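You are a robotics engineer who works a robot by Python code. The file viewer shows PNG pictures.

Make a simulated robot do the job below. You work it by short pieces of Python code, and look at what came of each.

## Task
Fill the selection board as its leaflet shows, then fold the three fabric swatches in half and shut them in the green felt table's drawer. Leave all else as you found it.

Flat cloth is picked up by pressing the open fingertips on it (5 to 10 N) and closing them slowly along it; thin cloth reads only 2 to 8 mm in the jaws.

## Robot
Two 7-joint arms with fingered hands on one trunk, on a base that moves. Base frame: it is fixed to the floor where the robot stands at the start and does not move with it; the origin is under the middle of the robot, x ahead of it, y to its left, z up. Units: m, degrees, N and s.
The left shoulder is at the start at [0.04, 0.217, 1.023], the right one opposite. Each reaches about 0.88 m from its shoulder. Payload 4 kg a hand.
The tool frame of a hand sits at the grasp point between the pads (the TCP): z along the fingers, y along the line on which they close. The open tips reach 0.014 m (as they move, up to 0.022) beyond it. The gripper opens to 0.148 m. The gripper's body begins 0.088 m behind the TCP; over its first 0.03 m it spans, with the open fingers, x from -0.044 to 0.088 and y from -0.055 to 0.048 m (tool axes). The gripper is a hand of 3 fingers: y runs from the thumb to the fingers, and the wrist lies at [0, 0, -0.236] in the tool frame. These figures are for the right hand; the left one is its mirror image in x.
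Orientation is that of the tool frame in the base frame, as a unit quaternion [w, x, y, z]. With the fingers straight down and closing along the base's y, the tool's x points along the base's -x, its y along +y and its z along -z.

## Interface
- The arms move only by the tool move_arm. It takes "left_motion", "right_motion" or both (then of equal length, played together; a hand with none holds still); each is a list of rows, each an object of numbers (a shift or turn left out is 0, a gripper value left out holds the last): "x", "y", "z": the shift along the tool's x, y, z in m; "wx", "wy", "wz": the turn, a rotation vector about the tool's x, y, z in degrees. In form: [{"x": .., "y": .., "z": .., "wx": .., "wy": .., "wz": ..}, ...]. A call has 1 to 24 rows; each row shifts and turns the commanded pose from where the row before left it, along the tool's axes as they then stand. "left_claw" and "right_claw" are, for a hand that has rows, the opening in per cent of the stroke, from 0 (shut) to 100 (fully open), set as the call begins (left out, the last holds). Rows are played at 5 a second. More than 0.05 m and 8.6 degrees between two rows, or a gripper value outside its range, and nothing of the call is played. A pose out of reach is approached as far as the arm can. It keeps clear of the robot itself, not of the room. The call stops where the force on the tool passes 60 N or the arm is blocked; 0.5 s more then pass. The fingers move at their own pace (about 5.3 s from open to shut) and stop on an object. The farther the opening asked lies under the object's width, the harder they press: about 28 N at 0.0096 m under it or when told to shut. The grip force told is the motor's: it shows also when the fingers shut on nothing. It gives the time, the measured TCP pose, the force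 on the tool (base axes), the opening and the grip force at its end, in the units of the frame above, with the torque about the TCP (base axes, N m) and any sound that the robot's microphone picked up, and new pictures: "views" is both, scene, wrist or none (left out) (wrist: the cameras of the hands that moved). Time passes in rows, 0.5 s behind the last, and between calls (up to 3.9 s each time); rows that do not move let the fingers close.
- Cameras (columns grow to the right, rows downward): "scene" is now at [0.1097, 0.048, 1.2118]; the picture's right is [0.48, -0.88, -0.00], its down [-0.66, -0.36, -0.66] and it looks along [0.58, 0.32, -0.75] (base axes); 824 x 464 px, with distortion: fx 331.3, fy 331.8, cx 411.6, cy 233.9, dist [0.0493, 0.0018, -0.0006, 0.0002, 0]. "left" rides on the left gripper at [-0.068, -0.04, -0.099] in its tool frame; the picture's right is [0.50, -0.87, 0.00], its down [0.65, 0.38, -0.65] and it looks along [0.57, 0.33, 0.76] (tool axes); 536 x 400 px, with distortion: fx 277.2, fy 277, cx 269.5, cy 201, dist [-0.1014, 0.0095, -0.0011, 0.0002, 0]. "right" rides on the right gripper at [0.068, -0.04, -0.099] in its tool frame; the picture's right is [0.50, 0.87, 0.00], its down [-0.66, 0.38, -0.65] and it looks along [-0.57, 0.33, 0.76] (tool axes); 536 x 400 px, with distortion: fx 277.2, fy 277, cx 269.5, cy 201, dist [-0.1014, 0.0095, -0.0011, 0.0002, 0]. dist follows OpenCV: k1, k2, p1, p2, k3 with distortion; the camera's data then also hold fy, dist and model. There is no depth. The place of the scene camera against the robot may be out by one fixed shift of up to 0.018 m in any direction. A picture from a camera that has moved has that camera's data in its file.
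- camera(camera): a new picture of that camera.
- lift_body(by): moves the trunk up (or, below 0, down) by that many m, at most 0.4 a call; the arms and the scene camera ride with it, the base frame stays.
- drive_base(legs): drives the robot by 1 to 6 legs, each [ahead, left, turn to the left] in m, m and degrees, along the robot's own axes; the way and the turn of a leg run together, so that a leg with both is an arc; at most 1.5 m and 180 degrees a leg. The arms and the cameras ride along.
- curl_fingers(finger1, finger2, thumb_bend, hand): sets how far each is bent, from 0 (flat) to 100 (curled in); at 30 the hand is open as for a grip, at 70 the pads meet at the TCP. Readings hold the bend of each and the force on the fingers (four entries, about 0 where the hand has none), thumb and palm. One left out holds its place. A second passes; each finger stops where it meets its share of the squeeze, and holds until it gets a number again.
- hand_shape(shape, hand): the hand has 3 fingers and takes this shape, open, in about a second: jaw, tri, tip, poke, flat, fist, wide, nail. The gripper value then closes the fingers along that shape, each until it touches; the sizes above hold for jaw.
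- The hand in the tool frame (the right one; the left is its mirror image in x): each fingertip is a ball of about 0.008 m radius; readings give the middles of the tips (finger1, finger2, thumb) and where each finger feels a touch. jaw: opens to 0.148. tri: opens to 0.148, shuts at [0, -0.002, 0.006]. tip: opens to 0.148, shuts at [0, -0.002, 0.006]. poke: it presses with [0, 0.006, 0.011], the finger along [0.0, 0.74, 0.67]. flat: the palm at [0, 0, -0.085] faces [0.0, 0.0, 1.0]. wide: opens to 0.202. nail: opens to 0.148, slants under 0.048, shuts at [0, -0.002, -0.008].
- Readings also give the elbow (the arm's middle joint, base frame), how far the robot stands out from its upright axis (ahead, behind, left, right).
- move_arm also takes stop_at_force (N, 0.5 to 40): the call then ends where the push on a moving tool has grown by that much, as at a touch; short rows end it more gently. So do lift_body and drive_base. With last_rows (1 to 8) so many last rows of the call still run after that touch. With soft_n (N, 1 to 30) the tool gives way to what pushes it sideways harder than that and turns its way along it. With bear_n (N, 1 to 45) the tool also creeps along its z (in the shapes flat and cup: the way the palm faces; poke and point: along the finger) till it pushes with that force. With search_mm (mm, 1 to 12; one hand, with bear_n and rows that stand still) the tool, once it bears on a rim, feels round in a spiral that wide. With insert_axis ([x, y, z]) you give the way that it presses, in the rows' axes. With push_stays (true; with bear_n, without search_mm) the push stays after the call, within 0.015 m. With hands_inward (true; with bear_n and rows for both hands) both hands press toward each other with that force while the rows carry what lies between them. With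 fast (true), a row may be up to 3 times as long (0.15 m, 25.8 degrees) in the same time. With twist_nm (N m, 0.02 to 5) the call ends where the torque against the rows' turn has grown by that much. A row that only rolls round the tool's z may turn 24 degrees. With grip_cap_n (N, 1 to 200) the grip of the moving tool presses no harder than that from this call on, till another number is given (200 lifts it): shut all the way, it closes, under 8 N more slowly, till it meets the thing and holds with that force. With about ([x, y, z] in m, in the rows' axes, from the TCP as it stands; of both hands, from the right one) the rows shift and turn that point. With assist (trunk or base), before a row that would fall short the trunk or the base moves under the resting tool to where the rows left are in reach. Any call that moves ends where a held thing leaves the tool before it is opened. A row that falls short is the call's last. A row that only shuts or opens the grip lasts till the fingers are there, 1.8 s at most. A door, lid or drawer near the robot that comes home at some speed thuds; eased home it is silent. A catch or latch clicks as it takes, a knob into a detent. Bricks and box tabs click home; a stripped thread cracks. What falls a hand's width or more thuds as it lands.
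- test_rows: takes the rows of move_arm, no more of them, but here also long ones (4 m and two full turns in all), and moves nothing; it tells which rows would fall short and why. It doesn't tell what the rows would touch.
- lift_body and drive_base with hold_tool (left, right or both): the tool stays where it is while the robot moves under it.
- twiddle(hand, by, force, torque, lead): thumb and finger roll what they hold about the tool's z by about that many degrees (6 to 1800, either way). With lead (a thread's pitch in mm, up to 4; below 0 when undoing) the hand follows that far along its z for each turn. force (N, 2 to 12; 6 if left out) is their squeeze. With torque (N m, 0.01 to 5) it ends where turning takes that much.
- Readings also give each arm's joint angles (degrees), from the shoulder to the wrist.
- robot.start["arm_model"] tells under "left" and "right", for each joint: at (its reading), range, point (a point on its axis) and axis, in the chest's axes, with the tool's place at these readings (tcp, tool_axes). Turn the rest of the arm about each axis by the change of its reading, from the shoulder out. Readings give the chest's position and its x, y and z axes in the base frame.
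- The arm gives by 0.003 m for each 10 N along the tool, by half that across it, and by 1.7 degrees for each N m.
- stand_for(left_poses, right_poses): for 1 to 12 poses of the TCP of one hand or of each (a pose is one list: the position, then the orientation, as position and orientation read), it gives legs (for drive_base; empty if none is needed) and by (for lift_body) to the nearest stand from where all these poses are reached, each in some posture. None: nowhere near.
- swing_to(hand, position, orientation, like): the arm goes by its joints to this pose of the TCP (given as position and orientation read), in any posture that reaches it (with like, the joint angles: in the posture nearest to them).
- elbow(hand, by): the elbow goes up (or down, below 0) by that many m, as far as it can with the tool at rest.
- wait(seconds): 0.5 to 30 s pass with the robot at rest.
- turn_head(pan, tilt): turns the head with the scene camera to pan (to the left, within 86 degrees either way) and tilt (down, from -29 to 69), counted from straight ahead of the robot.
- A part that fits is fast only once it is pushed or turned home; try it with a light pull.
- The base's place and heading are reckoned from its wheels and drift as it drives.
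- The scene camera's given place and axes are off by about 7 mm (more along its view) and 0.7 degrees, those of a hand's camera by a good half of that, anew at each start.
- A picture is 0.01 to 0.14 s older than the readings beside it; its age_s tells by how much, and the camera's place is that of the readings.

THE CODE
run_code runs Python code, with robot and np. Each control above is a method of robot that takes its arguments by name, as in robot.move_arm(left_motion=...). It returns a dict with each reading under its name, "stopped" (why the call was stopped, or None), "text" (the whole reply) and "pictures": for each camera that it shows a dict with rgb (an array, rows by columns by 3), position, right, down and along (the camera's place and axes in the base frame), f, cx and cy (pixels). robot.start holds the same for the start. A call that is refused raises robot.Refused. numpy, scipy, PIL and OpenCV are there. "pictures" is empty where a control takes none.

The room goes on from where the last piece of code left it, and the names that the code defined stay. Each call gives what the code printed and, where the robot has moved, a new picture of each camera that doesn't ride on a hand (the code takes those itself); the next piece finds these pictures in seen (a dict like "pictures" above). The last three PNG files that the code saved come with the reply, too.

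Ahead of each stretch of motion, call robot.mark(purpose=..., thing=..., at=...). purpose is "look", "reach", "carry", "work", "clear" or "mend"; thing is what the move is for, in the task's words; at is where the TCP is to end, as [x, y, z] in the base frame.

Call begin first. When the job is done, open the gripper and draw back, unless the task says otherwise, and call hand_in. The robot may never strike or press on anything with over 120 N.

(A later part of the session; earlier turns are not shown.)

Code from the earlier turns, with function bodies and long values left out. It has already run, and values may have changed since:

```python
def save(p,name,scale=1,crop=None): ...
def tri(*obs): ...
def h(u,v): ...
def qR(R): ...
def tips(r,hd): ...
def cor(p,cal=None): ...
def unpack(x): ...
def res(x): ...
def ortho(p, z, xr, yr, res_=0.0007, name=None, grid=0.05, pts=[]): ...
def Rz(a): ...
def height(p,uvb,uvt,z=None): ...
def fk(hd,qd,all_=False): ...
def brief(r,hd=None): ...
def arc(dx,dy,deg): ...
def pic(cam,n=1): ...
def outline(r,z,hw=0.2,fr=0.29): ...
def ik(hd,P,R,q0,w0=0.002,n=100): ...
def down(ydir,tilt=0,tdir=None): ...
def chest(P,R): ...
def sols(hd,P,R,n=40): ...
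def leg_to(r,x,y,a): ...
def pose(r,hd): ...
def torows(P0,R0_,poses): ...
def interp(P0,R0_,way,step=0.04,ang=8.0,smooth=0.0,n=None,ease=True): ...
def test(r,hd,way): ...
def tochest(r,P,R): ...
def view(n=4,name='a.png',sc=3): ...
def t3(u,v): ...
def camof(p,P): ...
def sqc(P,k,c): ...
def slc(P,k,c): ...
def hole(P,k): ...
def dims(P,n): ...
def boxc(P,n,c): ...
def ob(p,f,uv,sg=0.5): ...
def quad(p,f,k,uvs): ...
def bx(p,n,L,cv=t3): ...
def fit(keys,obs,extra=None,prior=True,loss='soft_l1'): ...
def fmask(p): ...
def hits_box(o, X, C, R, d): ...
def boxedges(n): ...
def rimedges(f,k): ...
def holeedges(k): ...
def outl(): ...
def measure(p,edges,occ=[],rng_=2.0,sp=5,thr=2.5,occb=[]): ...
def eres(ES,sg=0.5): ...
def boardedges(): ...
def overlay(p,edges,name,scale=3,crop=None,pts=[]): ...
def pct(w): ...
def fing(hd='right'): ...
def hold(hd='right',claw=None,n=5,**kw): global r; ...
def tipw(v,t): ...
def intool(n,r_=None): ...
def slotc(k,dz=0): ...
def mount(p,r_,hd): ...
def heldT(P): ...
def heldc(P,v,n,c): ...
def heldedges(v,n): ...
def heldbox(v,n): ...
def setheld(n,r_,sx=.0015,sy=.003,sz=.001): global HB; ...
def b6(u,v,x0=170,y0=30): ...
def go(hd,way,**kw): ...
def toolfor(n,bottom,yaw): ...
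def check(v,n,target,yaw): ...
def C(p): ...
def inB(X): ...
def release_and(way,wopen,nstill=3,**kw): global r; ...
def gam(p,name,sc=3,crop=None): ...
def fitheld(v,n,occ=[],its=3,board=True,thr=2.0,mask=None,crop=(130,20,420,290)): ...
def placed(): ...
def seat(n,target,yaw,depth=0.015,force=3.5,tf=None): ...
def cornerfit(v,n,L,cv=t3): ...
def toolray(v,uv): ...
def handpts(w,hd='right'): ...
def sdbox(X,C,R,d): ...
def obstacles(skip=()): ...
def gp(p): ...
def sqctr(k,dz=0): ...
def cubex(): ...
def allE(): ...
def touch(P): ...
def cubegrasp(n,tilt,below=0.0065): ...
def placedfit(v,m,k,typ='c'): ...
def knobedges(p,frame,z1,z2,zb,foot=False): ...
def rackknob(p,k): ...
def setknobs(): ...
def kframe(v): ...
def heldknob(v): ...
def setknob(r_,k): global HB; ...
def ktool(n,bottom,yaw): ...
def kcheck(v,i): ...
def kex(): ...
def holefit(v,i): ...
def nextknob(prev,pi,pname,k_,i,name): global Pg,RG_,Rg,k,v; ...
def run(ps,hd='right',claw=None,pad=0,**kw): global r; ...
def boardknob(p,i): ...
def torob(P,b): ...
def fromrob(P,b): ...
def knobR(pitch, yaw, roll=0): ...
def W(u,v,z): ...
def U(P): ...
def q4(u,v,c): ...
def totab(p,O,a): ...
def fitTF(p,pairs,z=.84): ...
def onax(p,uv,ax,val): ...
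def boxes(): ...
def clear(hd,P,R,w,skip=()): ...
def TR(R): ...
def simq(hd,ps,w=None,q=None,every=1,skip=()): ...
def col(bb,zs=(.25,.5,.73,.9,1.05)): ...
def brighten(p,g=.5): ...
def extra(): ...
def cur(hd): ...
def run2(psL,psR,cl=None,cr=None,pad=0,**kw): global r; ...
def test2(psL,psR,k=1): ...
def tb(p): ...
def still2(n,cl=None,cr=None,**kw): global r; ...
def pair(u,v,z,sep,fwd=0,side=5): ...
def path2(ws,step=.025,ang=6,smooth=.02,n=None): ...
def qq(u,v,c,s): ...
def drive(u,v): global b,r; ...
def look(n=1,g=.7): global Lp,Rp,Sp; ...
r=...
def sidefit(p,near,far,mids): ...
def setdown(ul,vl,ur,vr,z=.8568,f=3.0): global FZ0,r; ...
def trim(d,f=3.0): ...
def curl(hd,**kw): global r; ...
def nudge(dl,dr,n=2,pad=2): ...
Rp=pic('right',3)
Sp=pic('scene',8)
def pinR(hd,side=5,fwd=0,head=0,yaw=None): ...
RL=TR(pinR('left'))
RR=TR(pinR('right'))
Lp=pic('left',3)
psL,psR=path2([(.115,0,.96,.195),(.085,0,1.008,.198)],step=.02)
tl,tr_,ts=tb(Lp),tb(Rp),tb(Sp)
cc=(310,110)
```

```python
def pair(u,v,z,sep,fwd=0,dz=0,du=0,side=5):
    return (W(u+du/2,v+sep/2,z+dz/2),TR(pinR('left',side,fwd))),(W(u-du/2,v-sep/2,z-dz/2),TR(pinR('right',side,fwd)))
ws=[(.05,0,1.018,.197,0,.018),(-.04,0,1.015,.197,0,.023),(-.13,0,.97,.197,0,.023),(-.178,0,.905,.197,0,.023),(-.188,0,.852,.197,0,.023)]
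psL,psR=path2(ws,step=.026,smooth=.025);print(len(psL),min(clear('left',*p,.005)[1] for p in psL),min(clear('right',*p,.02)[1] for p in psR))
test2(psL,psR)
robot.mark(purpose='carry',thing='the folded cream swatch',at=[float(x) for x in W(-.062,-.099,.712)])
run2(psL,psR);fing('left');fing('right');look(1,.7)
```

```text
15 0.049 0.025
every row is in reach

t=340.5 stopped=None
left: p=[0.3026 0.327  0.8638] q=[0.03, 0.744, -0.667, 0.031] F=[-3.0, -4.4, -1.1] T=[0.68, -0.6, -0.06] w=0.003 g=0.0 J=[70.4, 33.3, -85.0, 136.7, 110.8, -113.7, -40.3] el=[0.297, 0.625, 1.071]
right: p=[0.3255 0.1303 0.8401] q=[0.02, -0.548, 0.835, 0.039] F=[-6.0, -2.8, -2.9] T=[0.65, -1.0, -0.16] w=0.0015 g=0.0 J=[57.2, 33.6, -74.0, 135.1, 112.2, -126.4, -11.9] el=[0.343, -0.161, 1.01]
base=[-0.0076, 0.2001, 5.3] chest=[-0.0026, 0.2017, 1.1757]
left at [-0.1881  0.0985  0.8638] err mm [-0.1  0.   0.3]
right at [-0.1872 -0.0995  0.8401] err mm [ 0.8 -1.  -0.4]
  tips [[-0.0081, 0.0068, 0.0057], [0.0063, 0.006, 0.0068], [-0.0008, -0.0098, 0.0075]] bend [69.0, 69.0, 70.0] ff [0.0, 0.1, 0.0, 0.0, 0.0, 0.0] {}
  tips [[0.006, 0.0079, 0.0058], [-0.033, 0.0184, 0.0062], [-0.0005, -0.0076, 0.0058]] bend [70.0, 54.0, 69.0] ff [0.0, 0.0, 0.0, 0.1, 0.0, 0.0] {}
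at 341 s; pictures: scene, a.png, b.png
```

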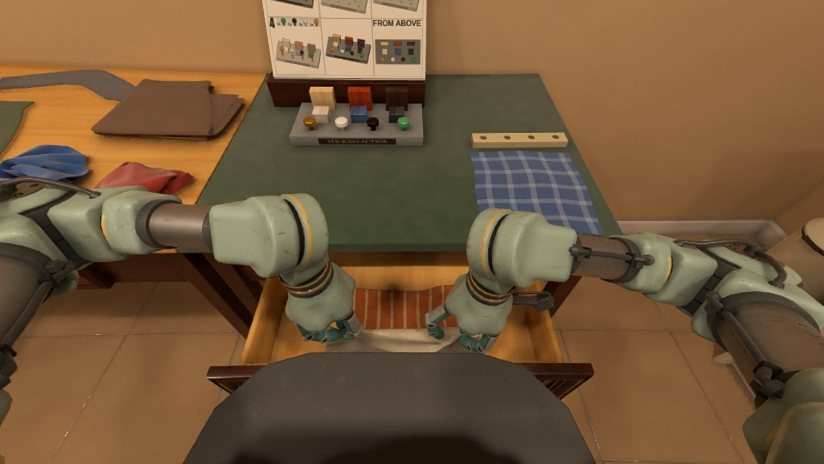

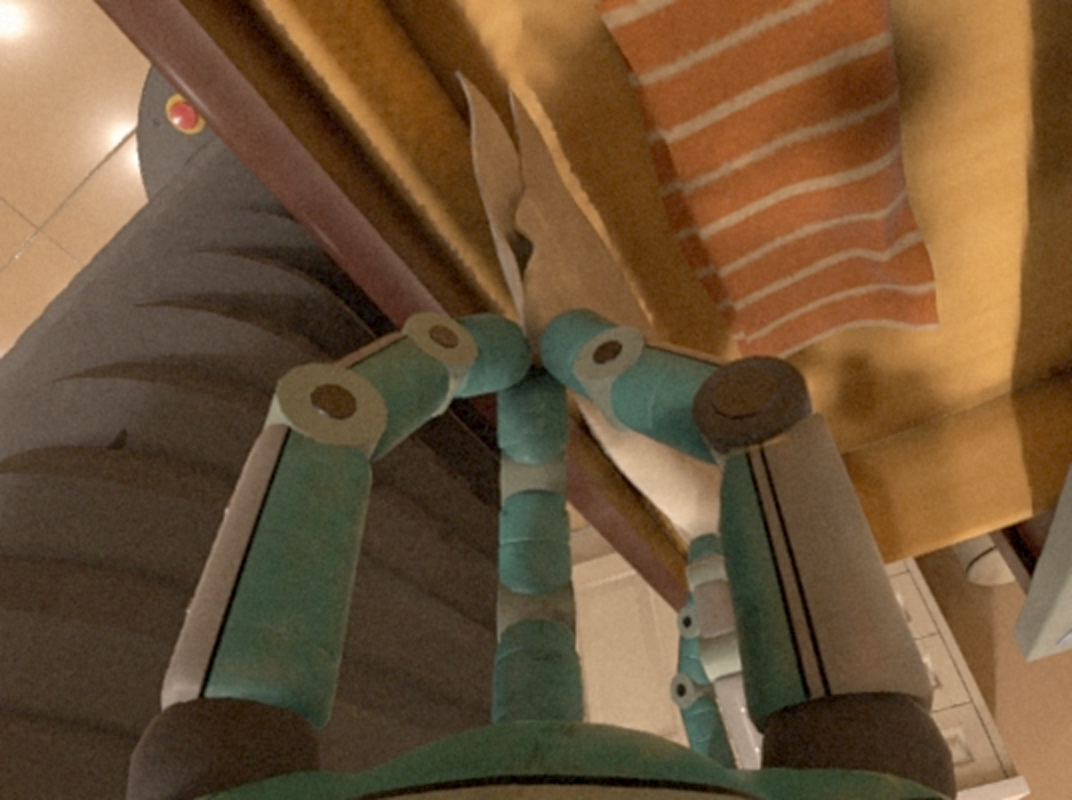

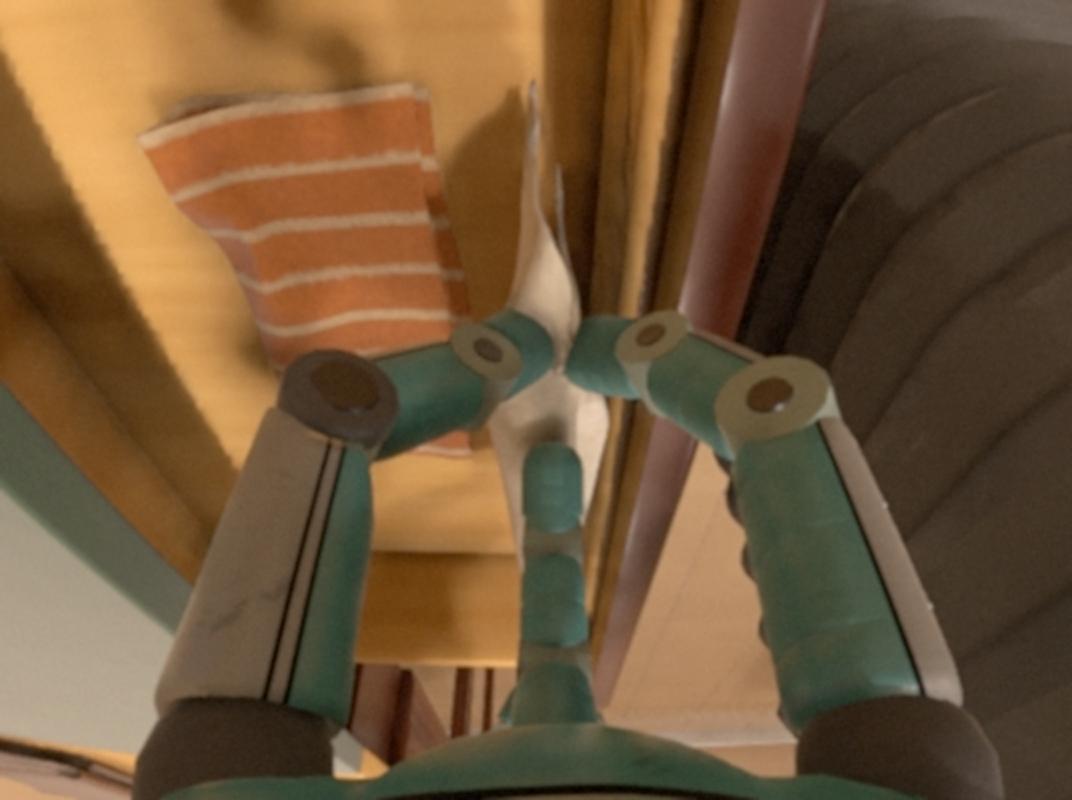

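```python
tl,tr_=tb(Lp),tb(Rp)
print(onax(tl,h(510,88),2,.695),onax(tl,h(458,71),2,.748),onax(tr_,h(533,80),2,.697),onax(tr_,h(558,165),2,.716))
psL,psR=path2([(-.180,0,.842,.197,0,.023),(-.146,0,.824,.197,0,.023)],step=.011,smooth=.004)
run2(psL,psR);look(1,.7)
```

```text
[-0.1841  0.1216  0.695 ] [-0.1891  0.1474  0.748 ] [-0.1798 -0.1263  0.697 ] [-0.1897 -0.0995  0.716 ]
t=342.5 stopped=None
left: p=[0.344  0.3318 0.836 ] q=[0.03, 0.744, -0.667, 0.031] F=[-3.1, -4.0, -1.0] T=[0.62, -0.61, -0.06] w=0.003 g=0.0 J=[66.1, 33.6, -82.5, 127.1, 107.0, -112.3, -51.5] el=[0.288, 0.626, 1.049]
right: p=[0.367  0.1351 0.812 ] q=[0.02, -0.548, 0.835, 0.039] F=[-6.1, -2.7, -3.5] T=[0.61, -1.01, -0.16] w=0.0015 g=0.1 J=[52.0, 32.3, -69.1, 125.0, 107.8, -126.2, -23.4] el=[0.331, -0.156, 0.985]
base=[-0.0076, 0.2001, 5.3] chest=[-0.0025, 0.2017, 1.1749]
left at [-0.1464  0.0987  0.836 ] err mm [-0.4  0.2  0.5]
right at [-0.1454 -0.0993  0.812 ] err mm [ 0.6 -0.8 -0.5]
at 343 s; pictures: scene, a.png, b.png
```

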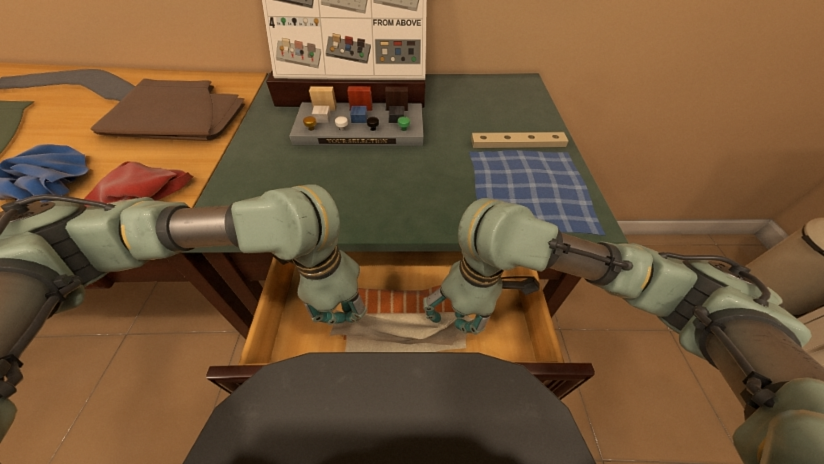

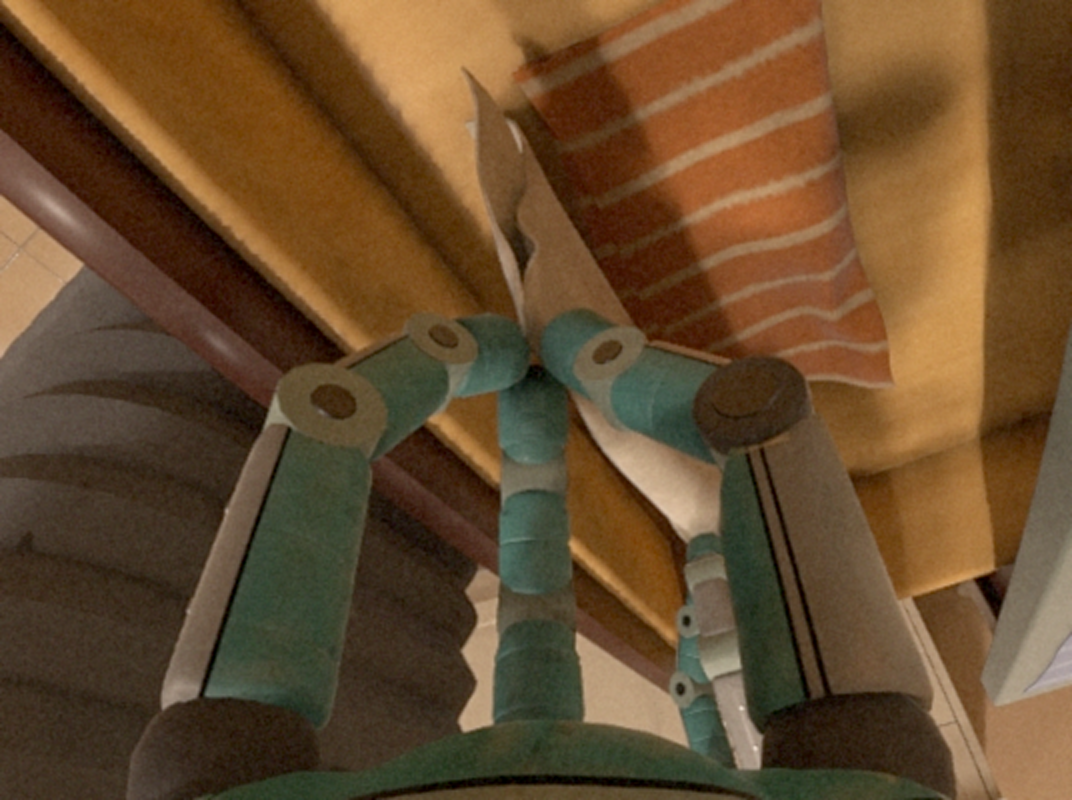

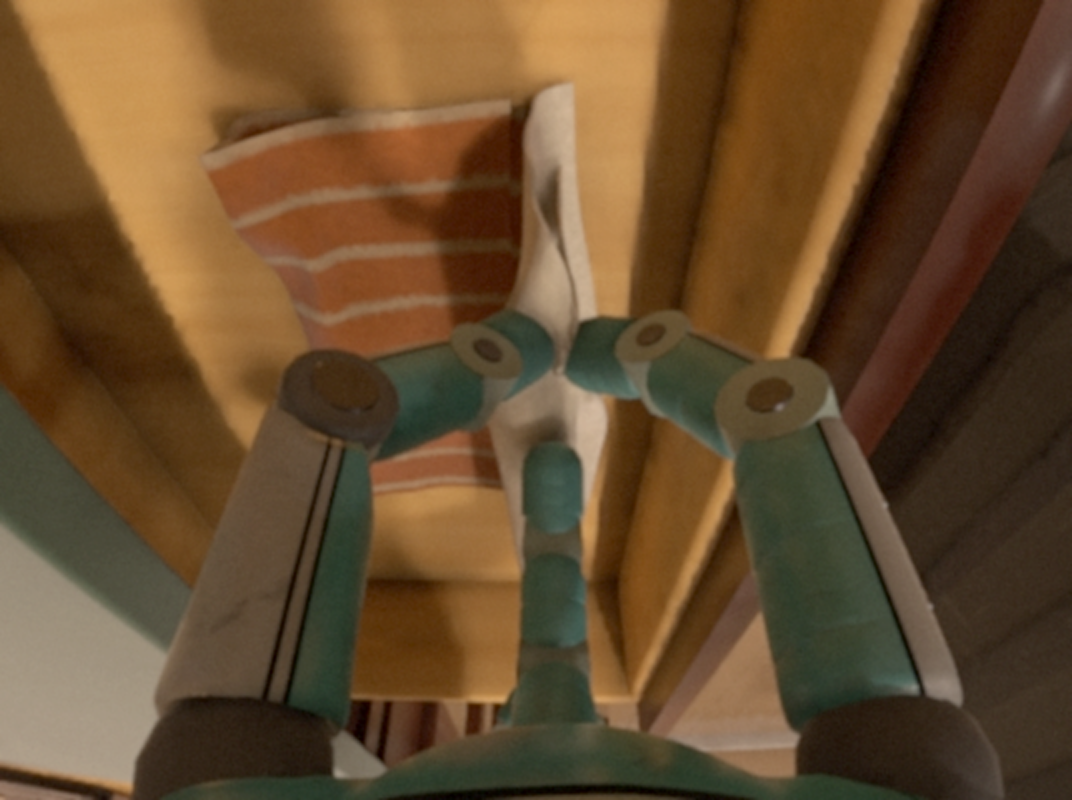

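```python
tl,tr_=tb(Lp),tb(Rp)
fl,fr=onax(tl,h(467,122),2,.682),onax(tr_,h(573,83),2,.682);print(fl,fr)
ue=(fl[0]+fr[0])/2;vc=(fl[1]+fr[1])/2-.006
ws=[(ue+.008,vc/2,.816,.198,0,.004),(ue-.005,vc,.809,.198,0,-.009)]
print([ (clear('left',*pair(*w)[0],.005),clear('right',*pair(*w)[1],.02)) for w in ws])
psL,psR=path2(ws,step=.009,smooth=.004)
run2(psL,psR);look(1,.7)
```

```text
[-0.1632  0.1227  0.682 ] [-0.1532 -0.1282  0.682 ]
[(('frontin', np.float64(0.057)), ('front', np.float64(0.043))), (('frontin', np.float64(0.04)), ('front', np.float64(0.031)))]
t=344.9 stopped=None
left: p=[0.3276 0.3214 0.805 ] q=[0.03, 0.745, -0.666, 0.032] F=[-2.5, -4.5, -1.1] T=[0.74, -0.5, -0.08] w=0.003 g=0.1 J=[60.6, 32.2, -83.4, 127.5, 101.2, -112.8, -50.0] el=[0.279, 0.617, 1.02]
right: p=[0.3514 0.1242 0.8125] q=[0.02, -0.548, 0.835, 0.039] F=[-5.3, -3.2, -3.5] T=[0.68, -0.87, -0.15] w=0.0015 g=0.1 J=[51.4, 34.3, -69.9, 128.8, 107.4, -125.8, -21.6] el=[0.325, -0.168, 0.986]
base=[-0.0076, 0.2001, 5.3] chest=[-0.0027, 0.2016, 1.1754]
left at [-0.1639  0.0902  0.805 ] err mm [-0.7 -0.1  0.5]
right at [-0.1621 -0.1084  0.8125] err mm [ 1.1 -0.7 -1. ]
at 345 s; pictures: scene, a.png, b.png
```

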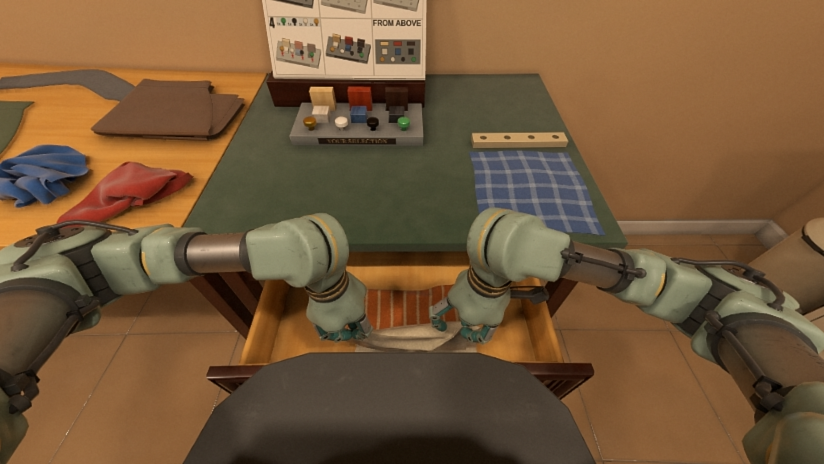

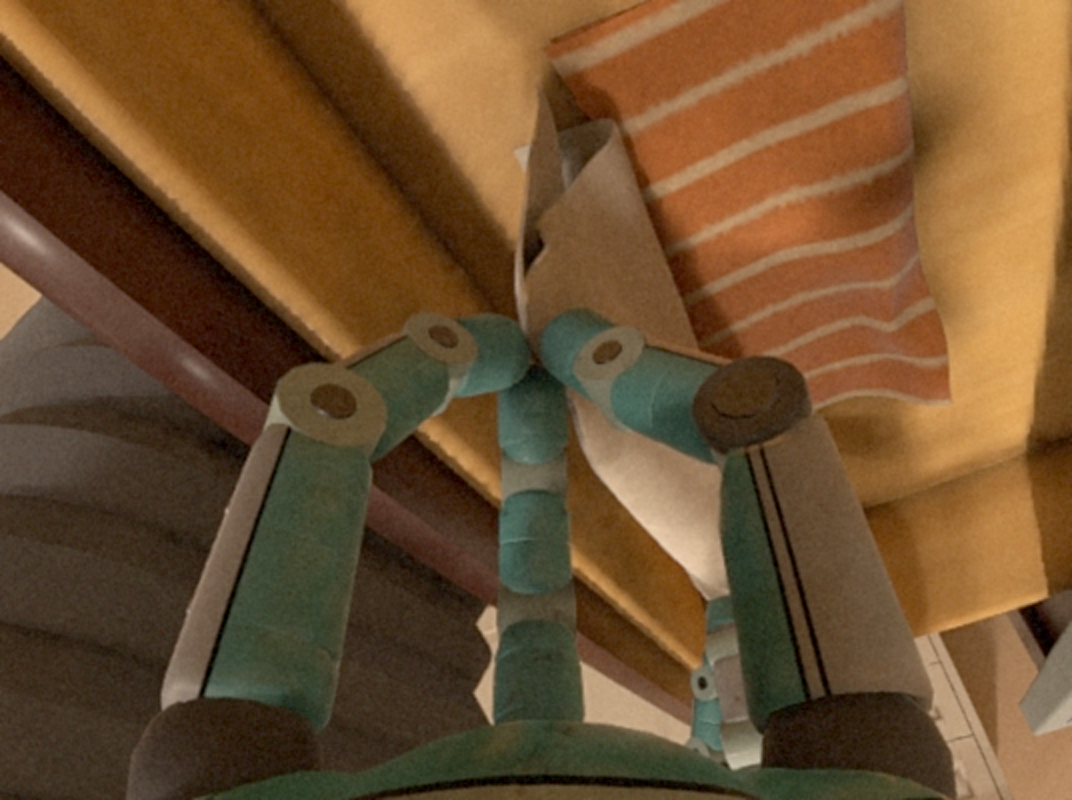

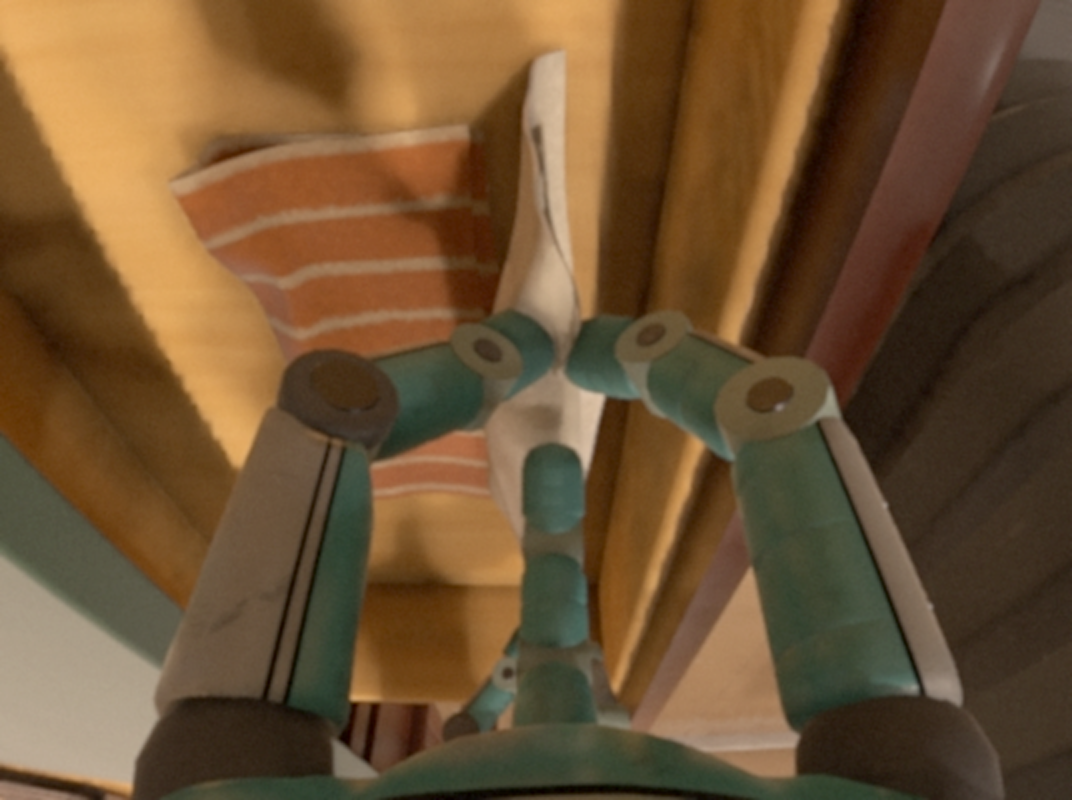

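```python
tl,tr_=tb(Lp),tb(Rp)
print('far',onax(tl,h(514,151),2,.682),onax(tr_,h(564,51),2,.682),'near',onax(tl,h(541,92),2,.69),onax(tr_,h(538,126),2,.688))
Lp=pic('left',5);Rp=pic('right',4);Sp=pic('scene',6)
save(brighten(Lp,.7),'a.png',7,crop=(215,15,365,165));save(brighten(Rp,.8),'b.png',7,crop=(205,10,355,160));save(brighten(Sp,.8),'c.png',7,crop=(310,280,510,360))
```

```text
far [-0.1644  0.1031  0.682 ] [-0.1663 -0.1482  0.682 ] near [-0.1439  0.1185  0.69  ] [-0.1568 -0.1234  0.688 ]
at 345 s; pictures: a.png, b.png, c.png
```

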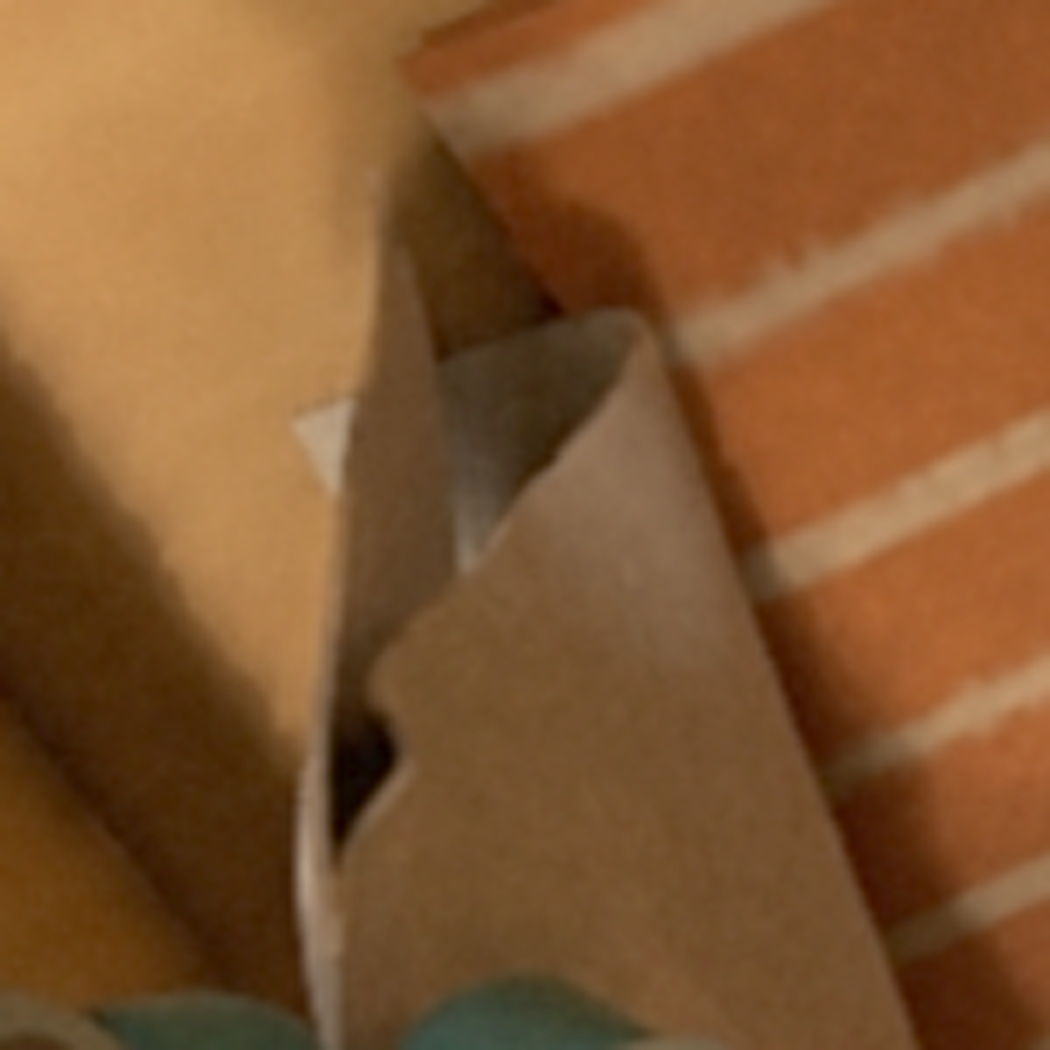

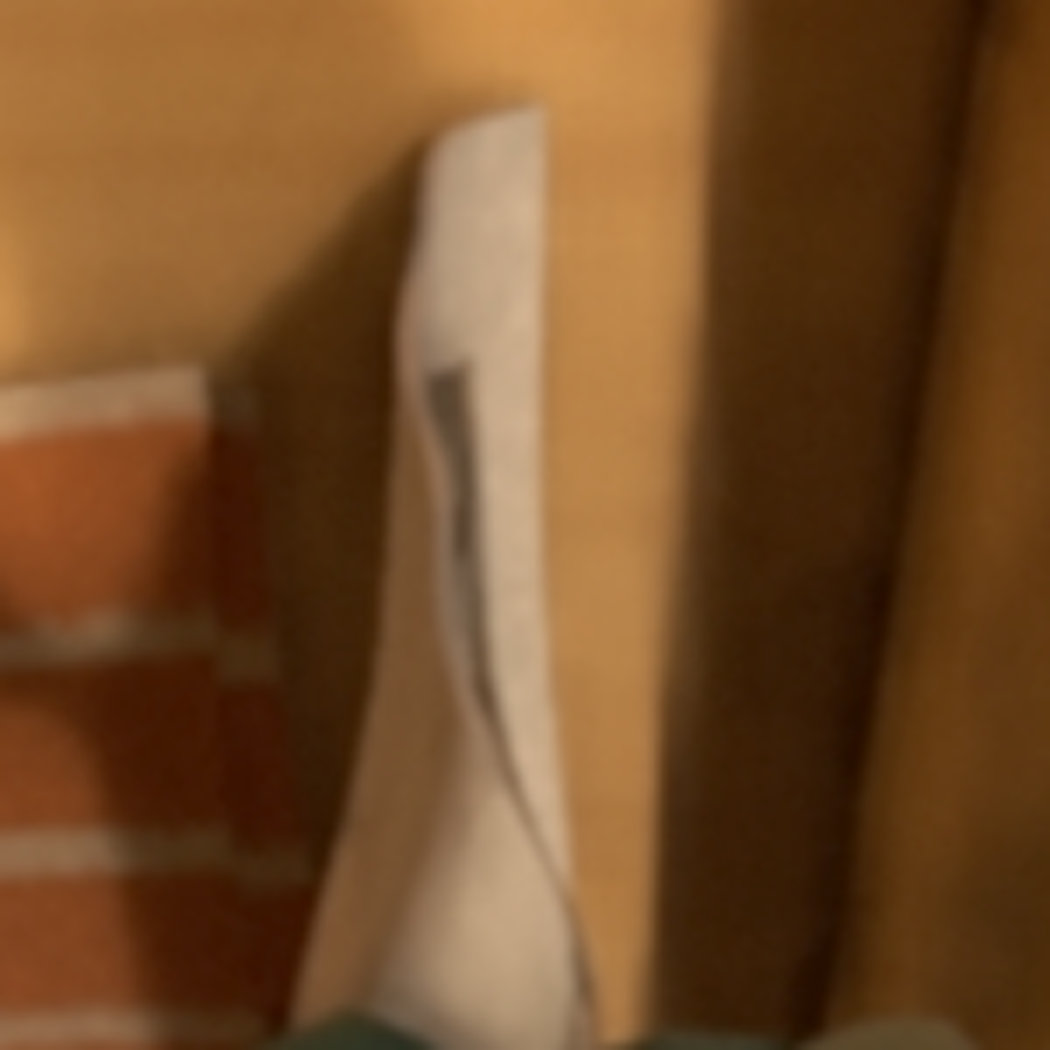

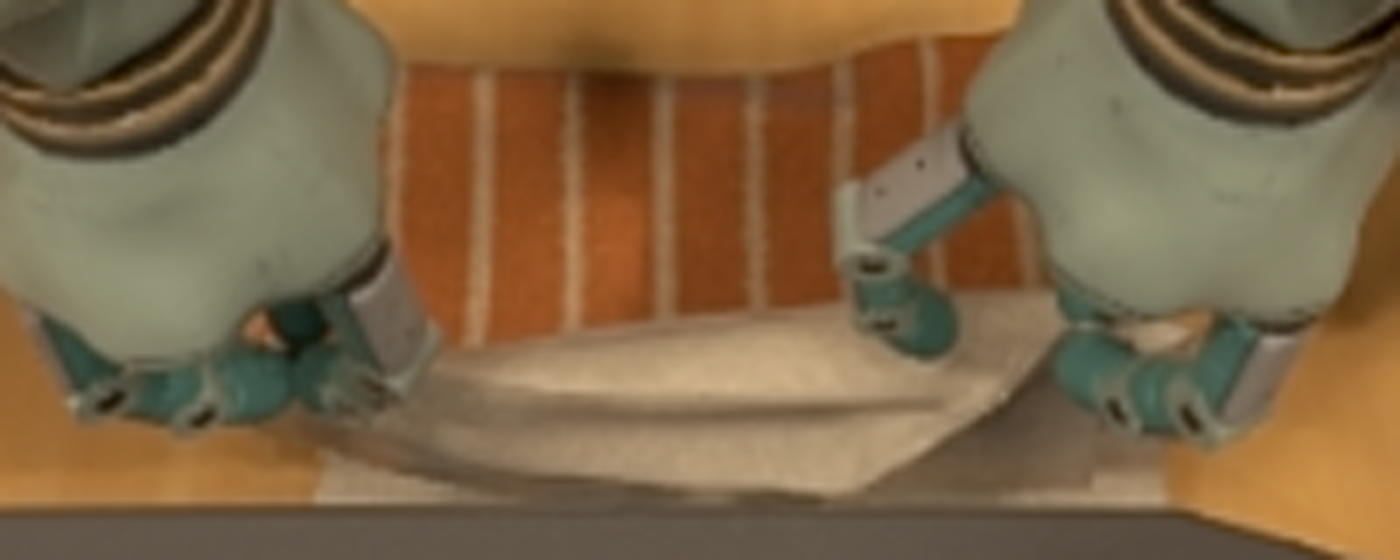

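```python
ws=[(-.172,-.016,.810,.198,0,-.005,-.009),(-.176,-.02,.8045,.198,0,-.008,-.012)]
print([ (clear('left',*pair(*w)[0],.005),clear('right',*pair(*w)[1],.02)) for w in ws])
psL,psR=path2(ws,step=.007,smooth=.003)
run2(psL,psR);look(2,.7)
```

```text
[(('frontin', np.float64(0.029)), ('front', np.float64(0.027))), (('frontin', np.float64(0.021)), ('front', np.float64(0.023)))]
t=347.0 stopped=None
left: p=[0.3104 0.3085 0.8011] q=[0.03, 0.744, -0.667, 0.031] F=[-2.4, -4.1, -0.7] T=[0.65, -0.5, -0.07] w=0.003 g=0.0 J=[60.3, 30.3, -85.6, 129.7, 99.8, -113.4, -45.4] el=[0.283, 0.606, 1.014]
right: p=[0.3455 0.112  0.8078] q=[0.02, -0.548, 0.835, 0.039] F=[-5.5, -2.4, -3.6] T=[0.57, -0.9, -0.14] w=0.0015 g=0.0 J=[49.9, 36.4, -69.4, 130.3, 106.2, -125.1, -22.8] el=[0.315, -0.18, 0.984]
base=[-0.0076, 0.2001, 5.3] chest=[-0.0027, 0.2014, 1.1754]
left at [-0.1824  0.0793  0.8011] err mm [-0.4  0.3  0.6]
right at [-0.1693 -0.1199  0.8078] err mm [ 0.7 -0.9 -0.7]
at 347 s; pictures: scene, a.png, b.png
```

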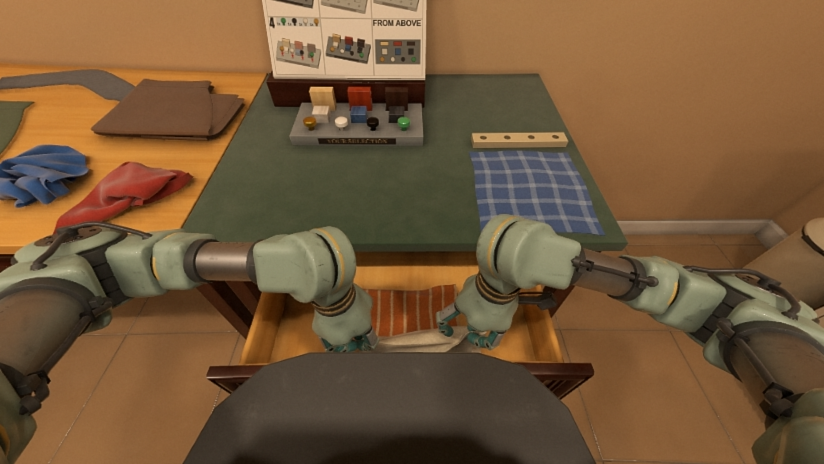

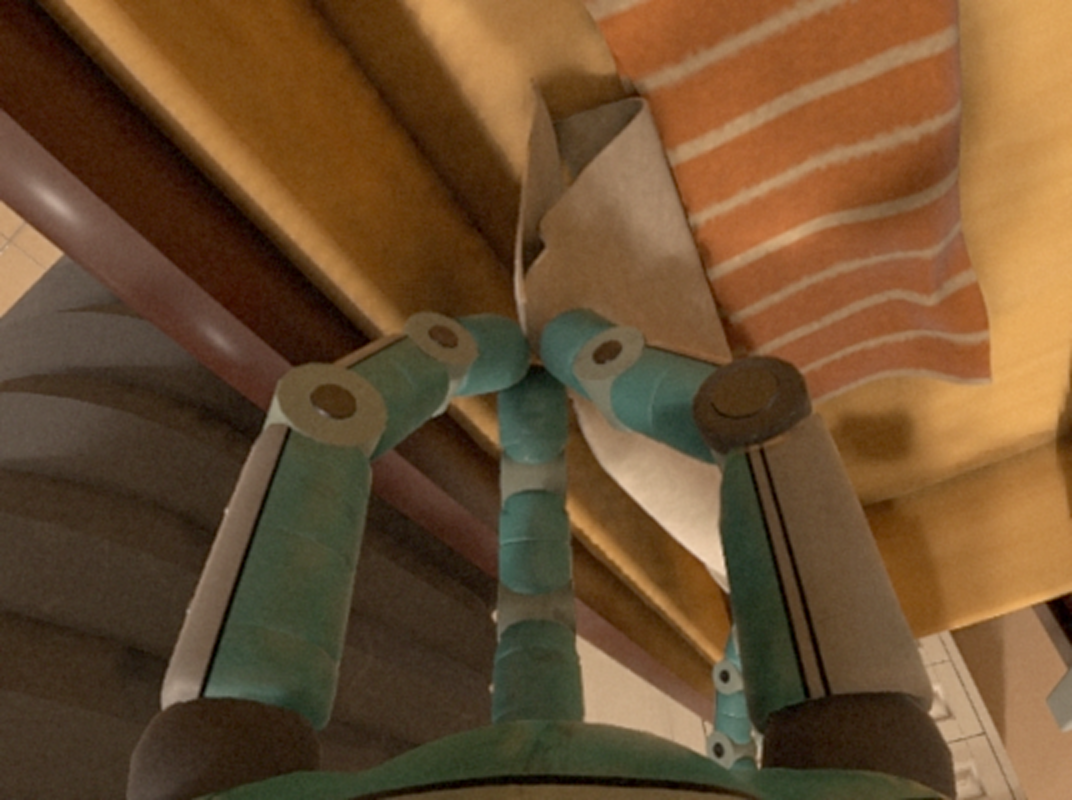

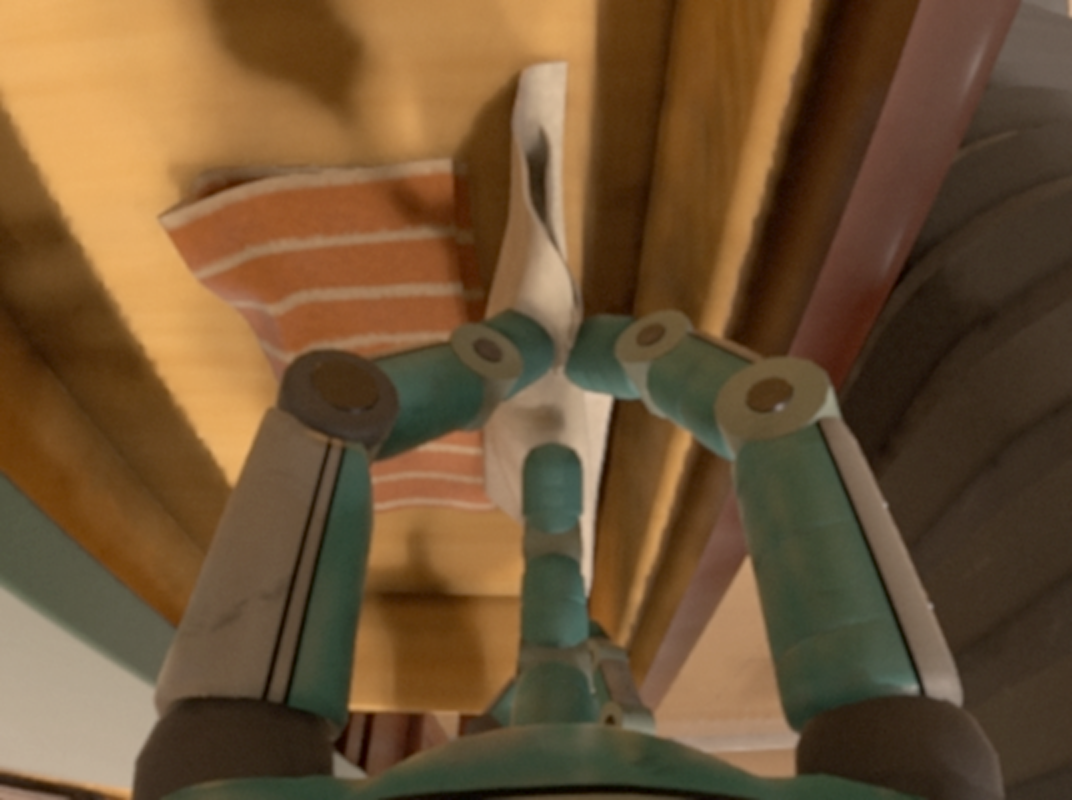

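```python
ws=[(-.158,-.02,.800,.198,0,-.008,-.012),(-.127,-.02,.767,.198,2,-.007,-.012),(-.102,-.02,.742,.198,5,-.005,-.013)]
for w in ws+[(-.074,-.02,.715,.198,9,0,-.015)]: print(clear('left',*pair(*w)[0],.005,('floor',)),clear('right',*pair(*w)[1],.02,('floor',)))
psL,psR=path2(ws,step=.012,smooth=.005)
run2(psL,psR);look(1,.7);save(brighten(Sp,.8),'c.png',6,crop=(310,240,510,360))
```

```text
('frontin', np.float64(0.036)) ('front', np.float64(0.036))
('frontin', np.float64(0.05)) ('frontin', np.float64(0.047))
('top', np.float64(0.052)) ('top', np.float64(0.049))
('top', np.float64(0.032)) ('top', np.float64(0.032))
t=349.4 stopped=None
left: p=[0.3838 0.3162 0.7394] q=[-0.004, 0.742, -0.668, 0.061] F=[-3.0, -4.7, -0.6] T=[0.73, -0.62, -0.02] w=0.003 g=0.1 J=[51.7, 28.9, -80.1, 113.6, 85.6, -107.2, -65.0] el=[0.261, 0.596, 0.973]
right: p=[0.42   0.1199 0.7439] q=[0.058, -0.549, 0.833, 0.02] F=[-5.9, -2.5, -3.1] T=[0.56, -1.0, -0.12] w=0.0015 g=0.0 J=[39.5, 31.2, -60.0, 113.2, 88.6, -119.5, -45.5] el=[0.287, -0.155, 0.934]
base=[-0.0076, 0.2001, 5.3] chest=[-0.0025, 0.2015, 1.1749]
left at [-0.1086  0.0788  0.7394] err mm [-0.1 -0.2 -0.1]
right at [-0.0944 -0.1203  0.7439] err mm [ 1.1 -1.3 -0.6]
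at 349 s; pictures: scene, a.png, b.png, c.png
```

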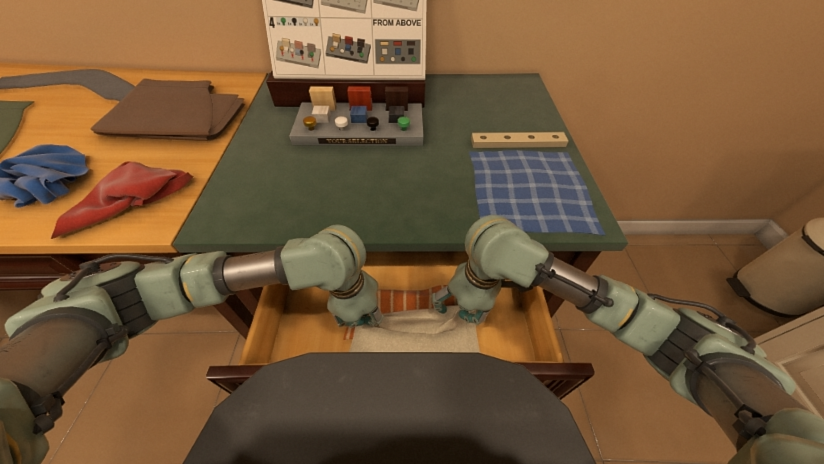

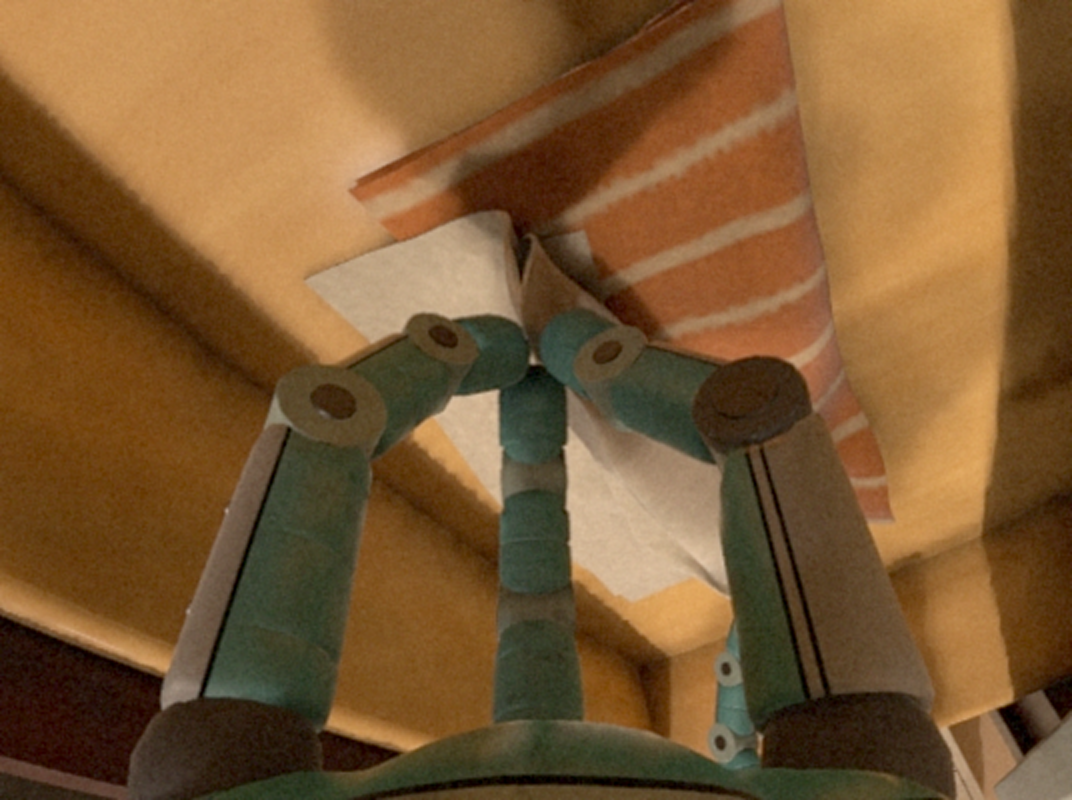

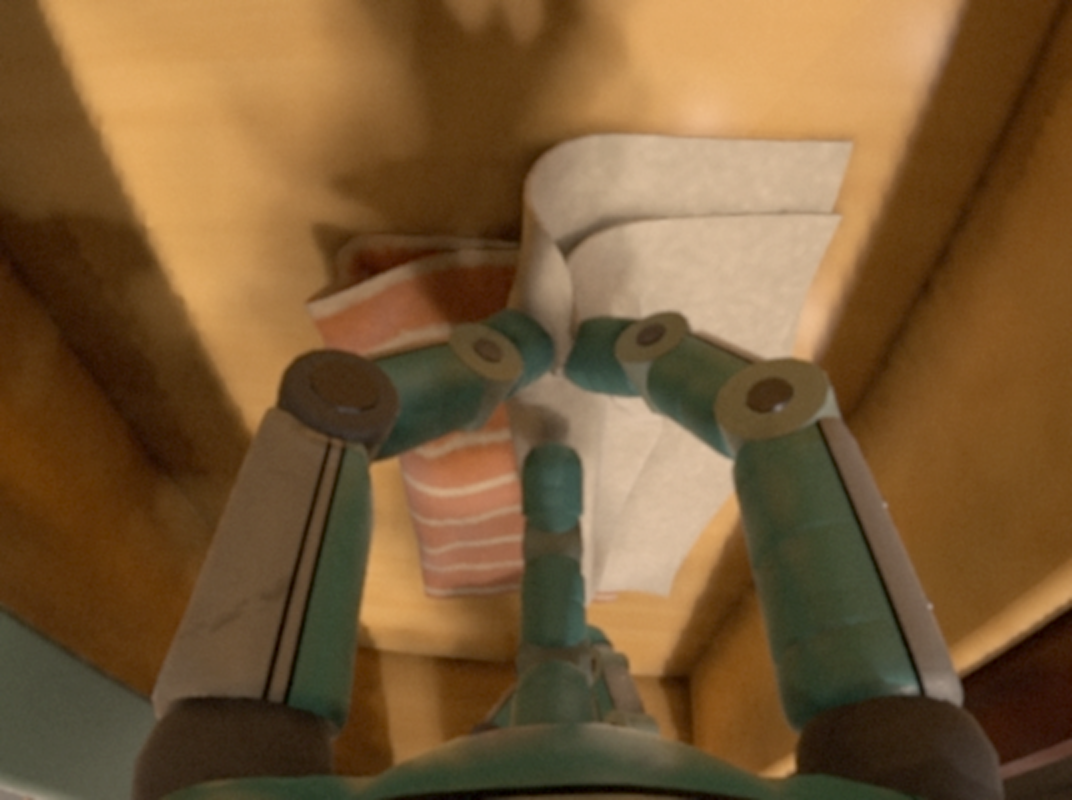

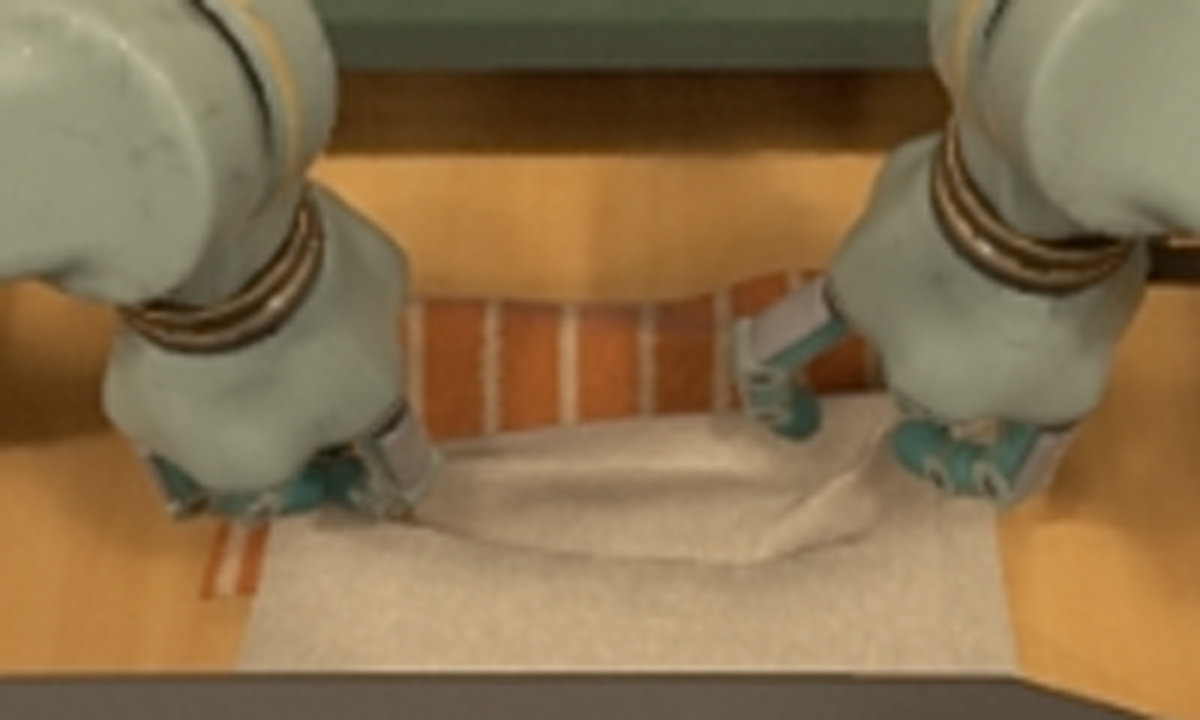

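```python
import inspect
look(1,.7)
save(Sp['rgb'] if isinstance(Sp,dict) else Sp,'c.png',2) if False else None
save(Sp,'c.png',2)
fing('left');fing('right')
```

```text
  tips [[-0.0081, 0.0068, 0.0057], [0.0063, 0.006, 0.0068], [-0.0008, -0.0098, 0.0075]] bend [69.0, 69.0, 70.0] ff [0.0, 0.0, 0.0, 0.0, 0.0, 0.0] {}
  tips [[0.006, 0.0079, 0.0058], [-0.033, 0.0184, 0.0062], [-0.0005, -0.0076, 0.0058]] bend [70.0, 54.0, 69.0] ff [0.0, 0.0, 0.0, 0.1, 0.0, 0.1] {}
at 349 s; pictures: a.png, b.png, c.png
```

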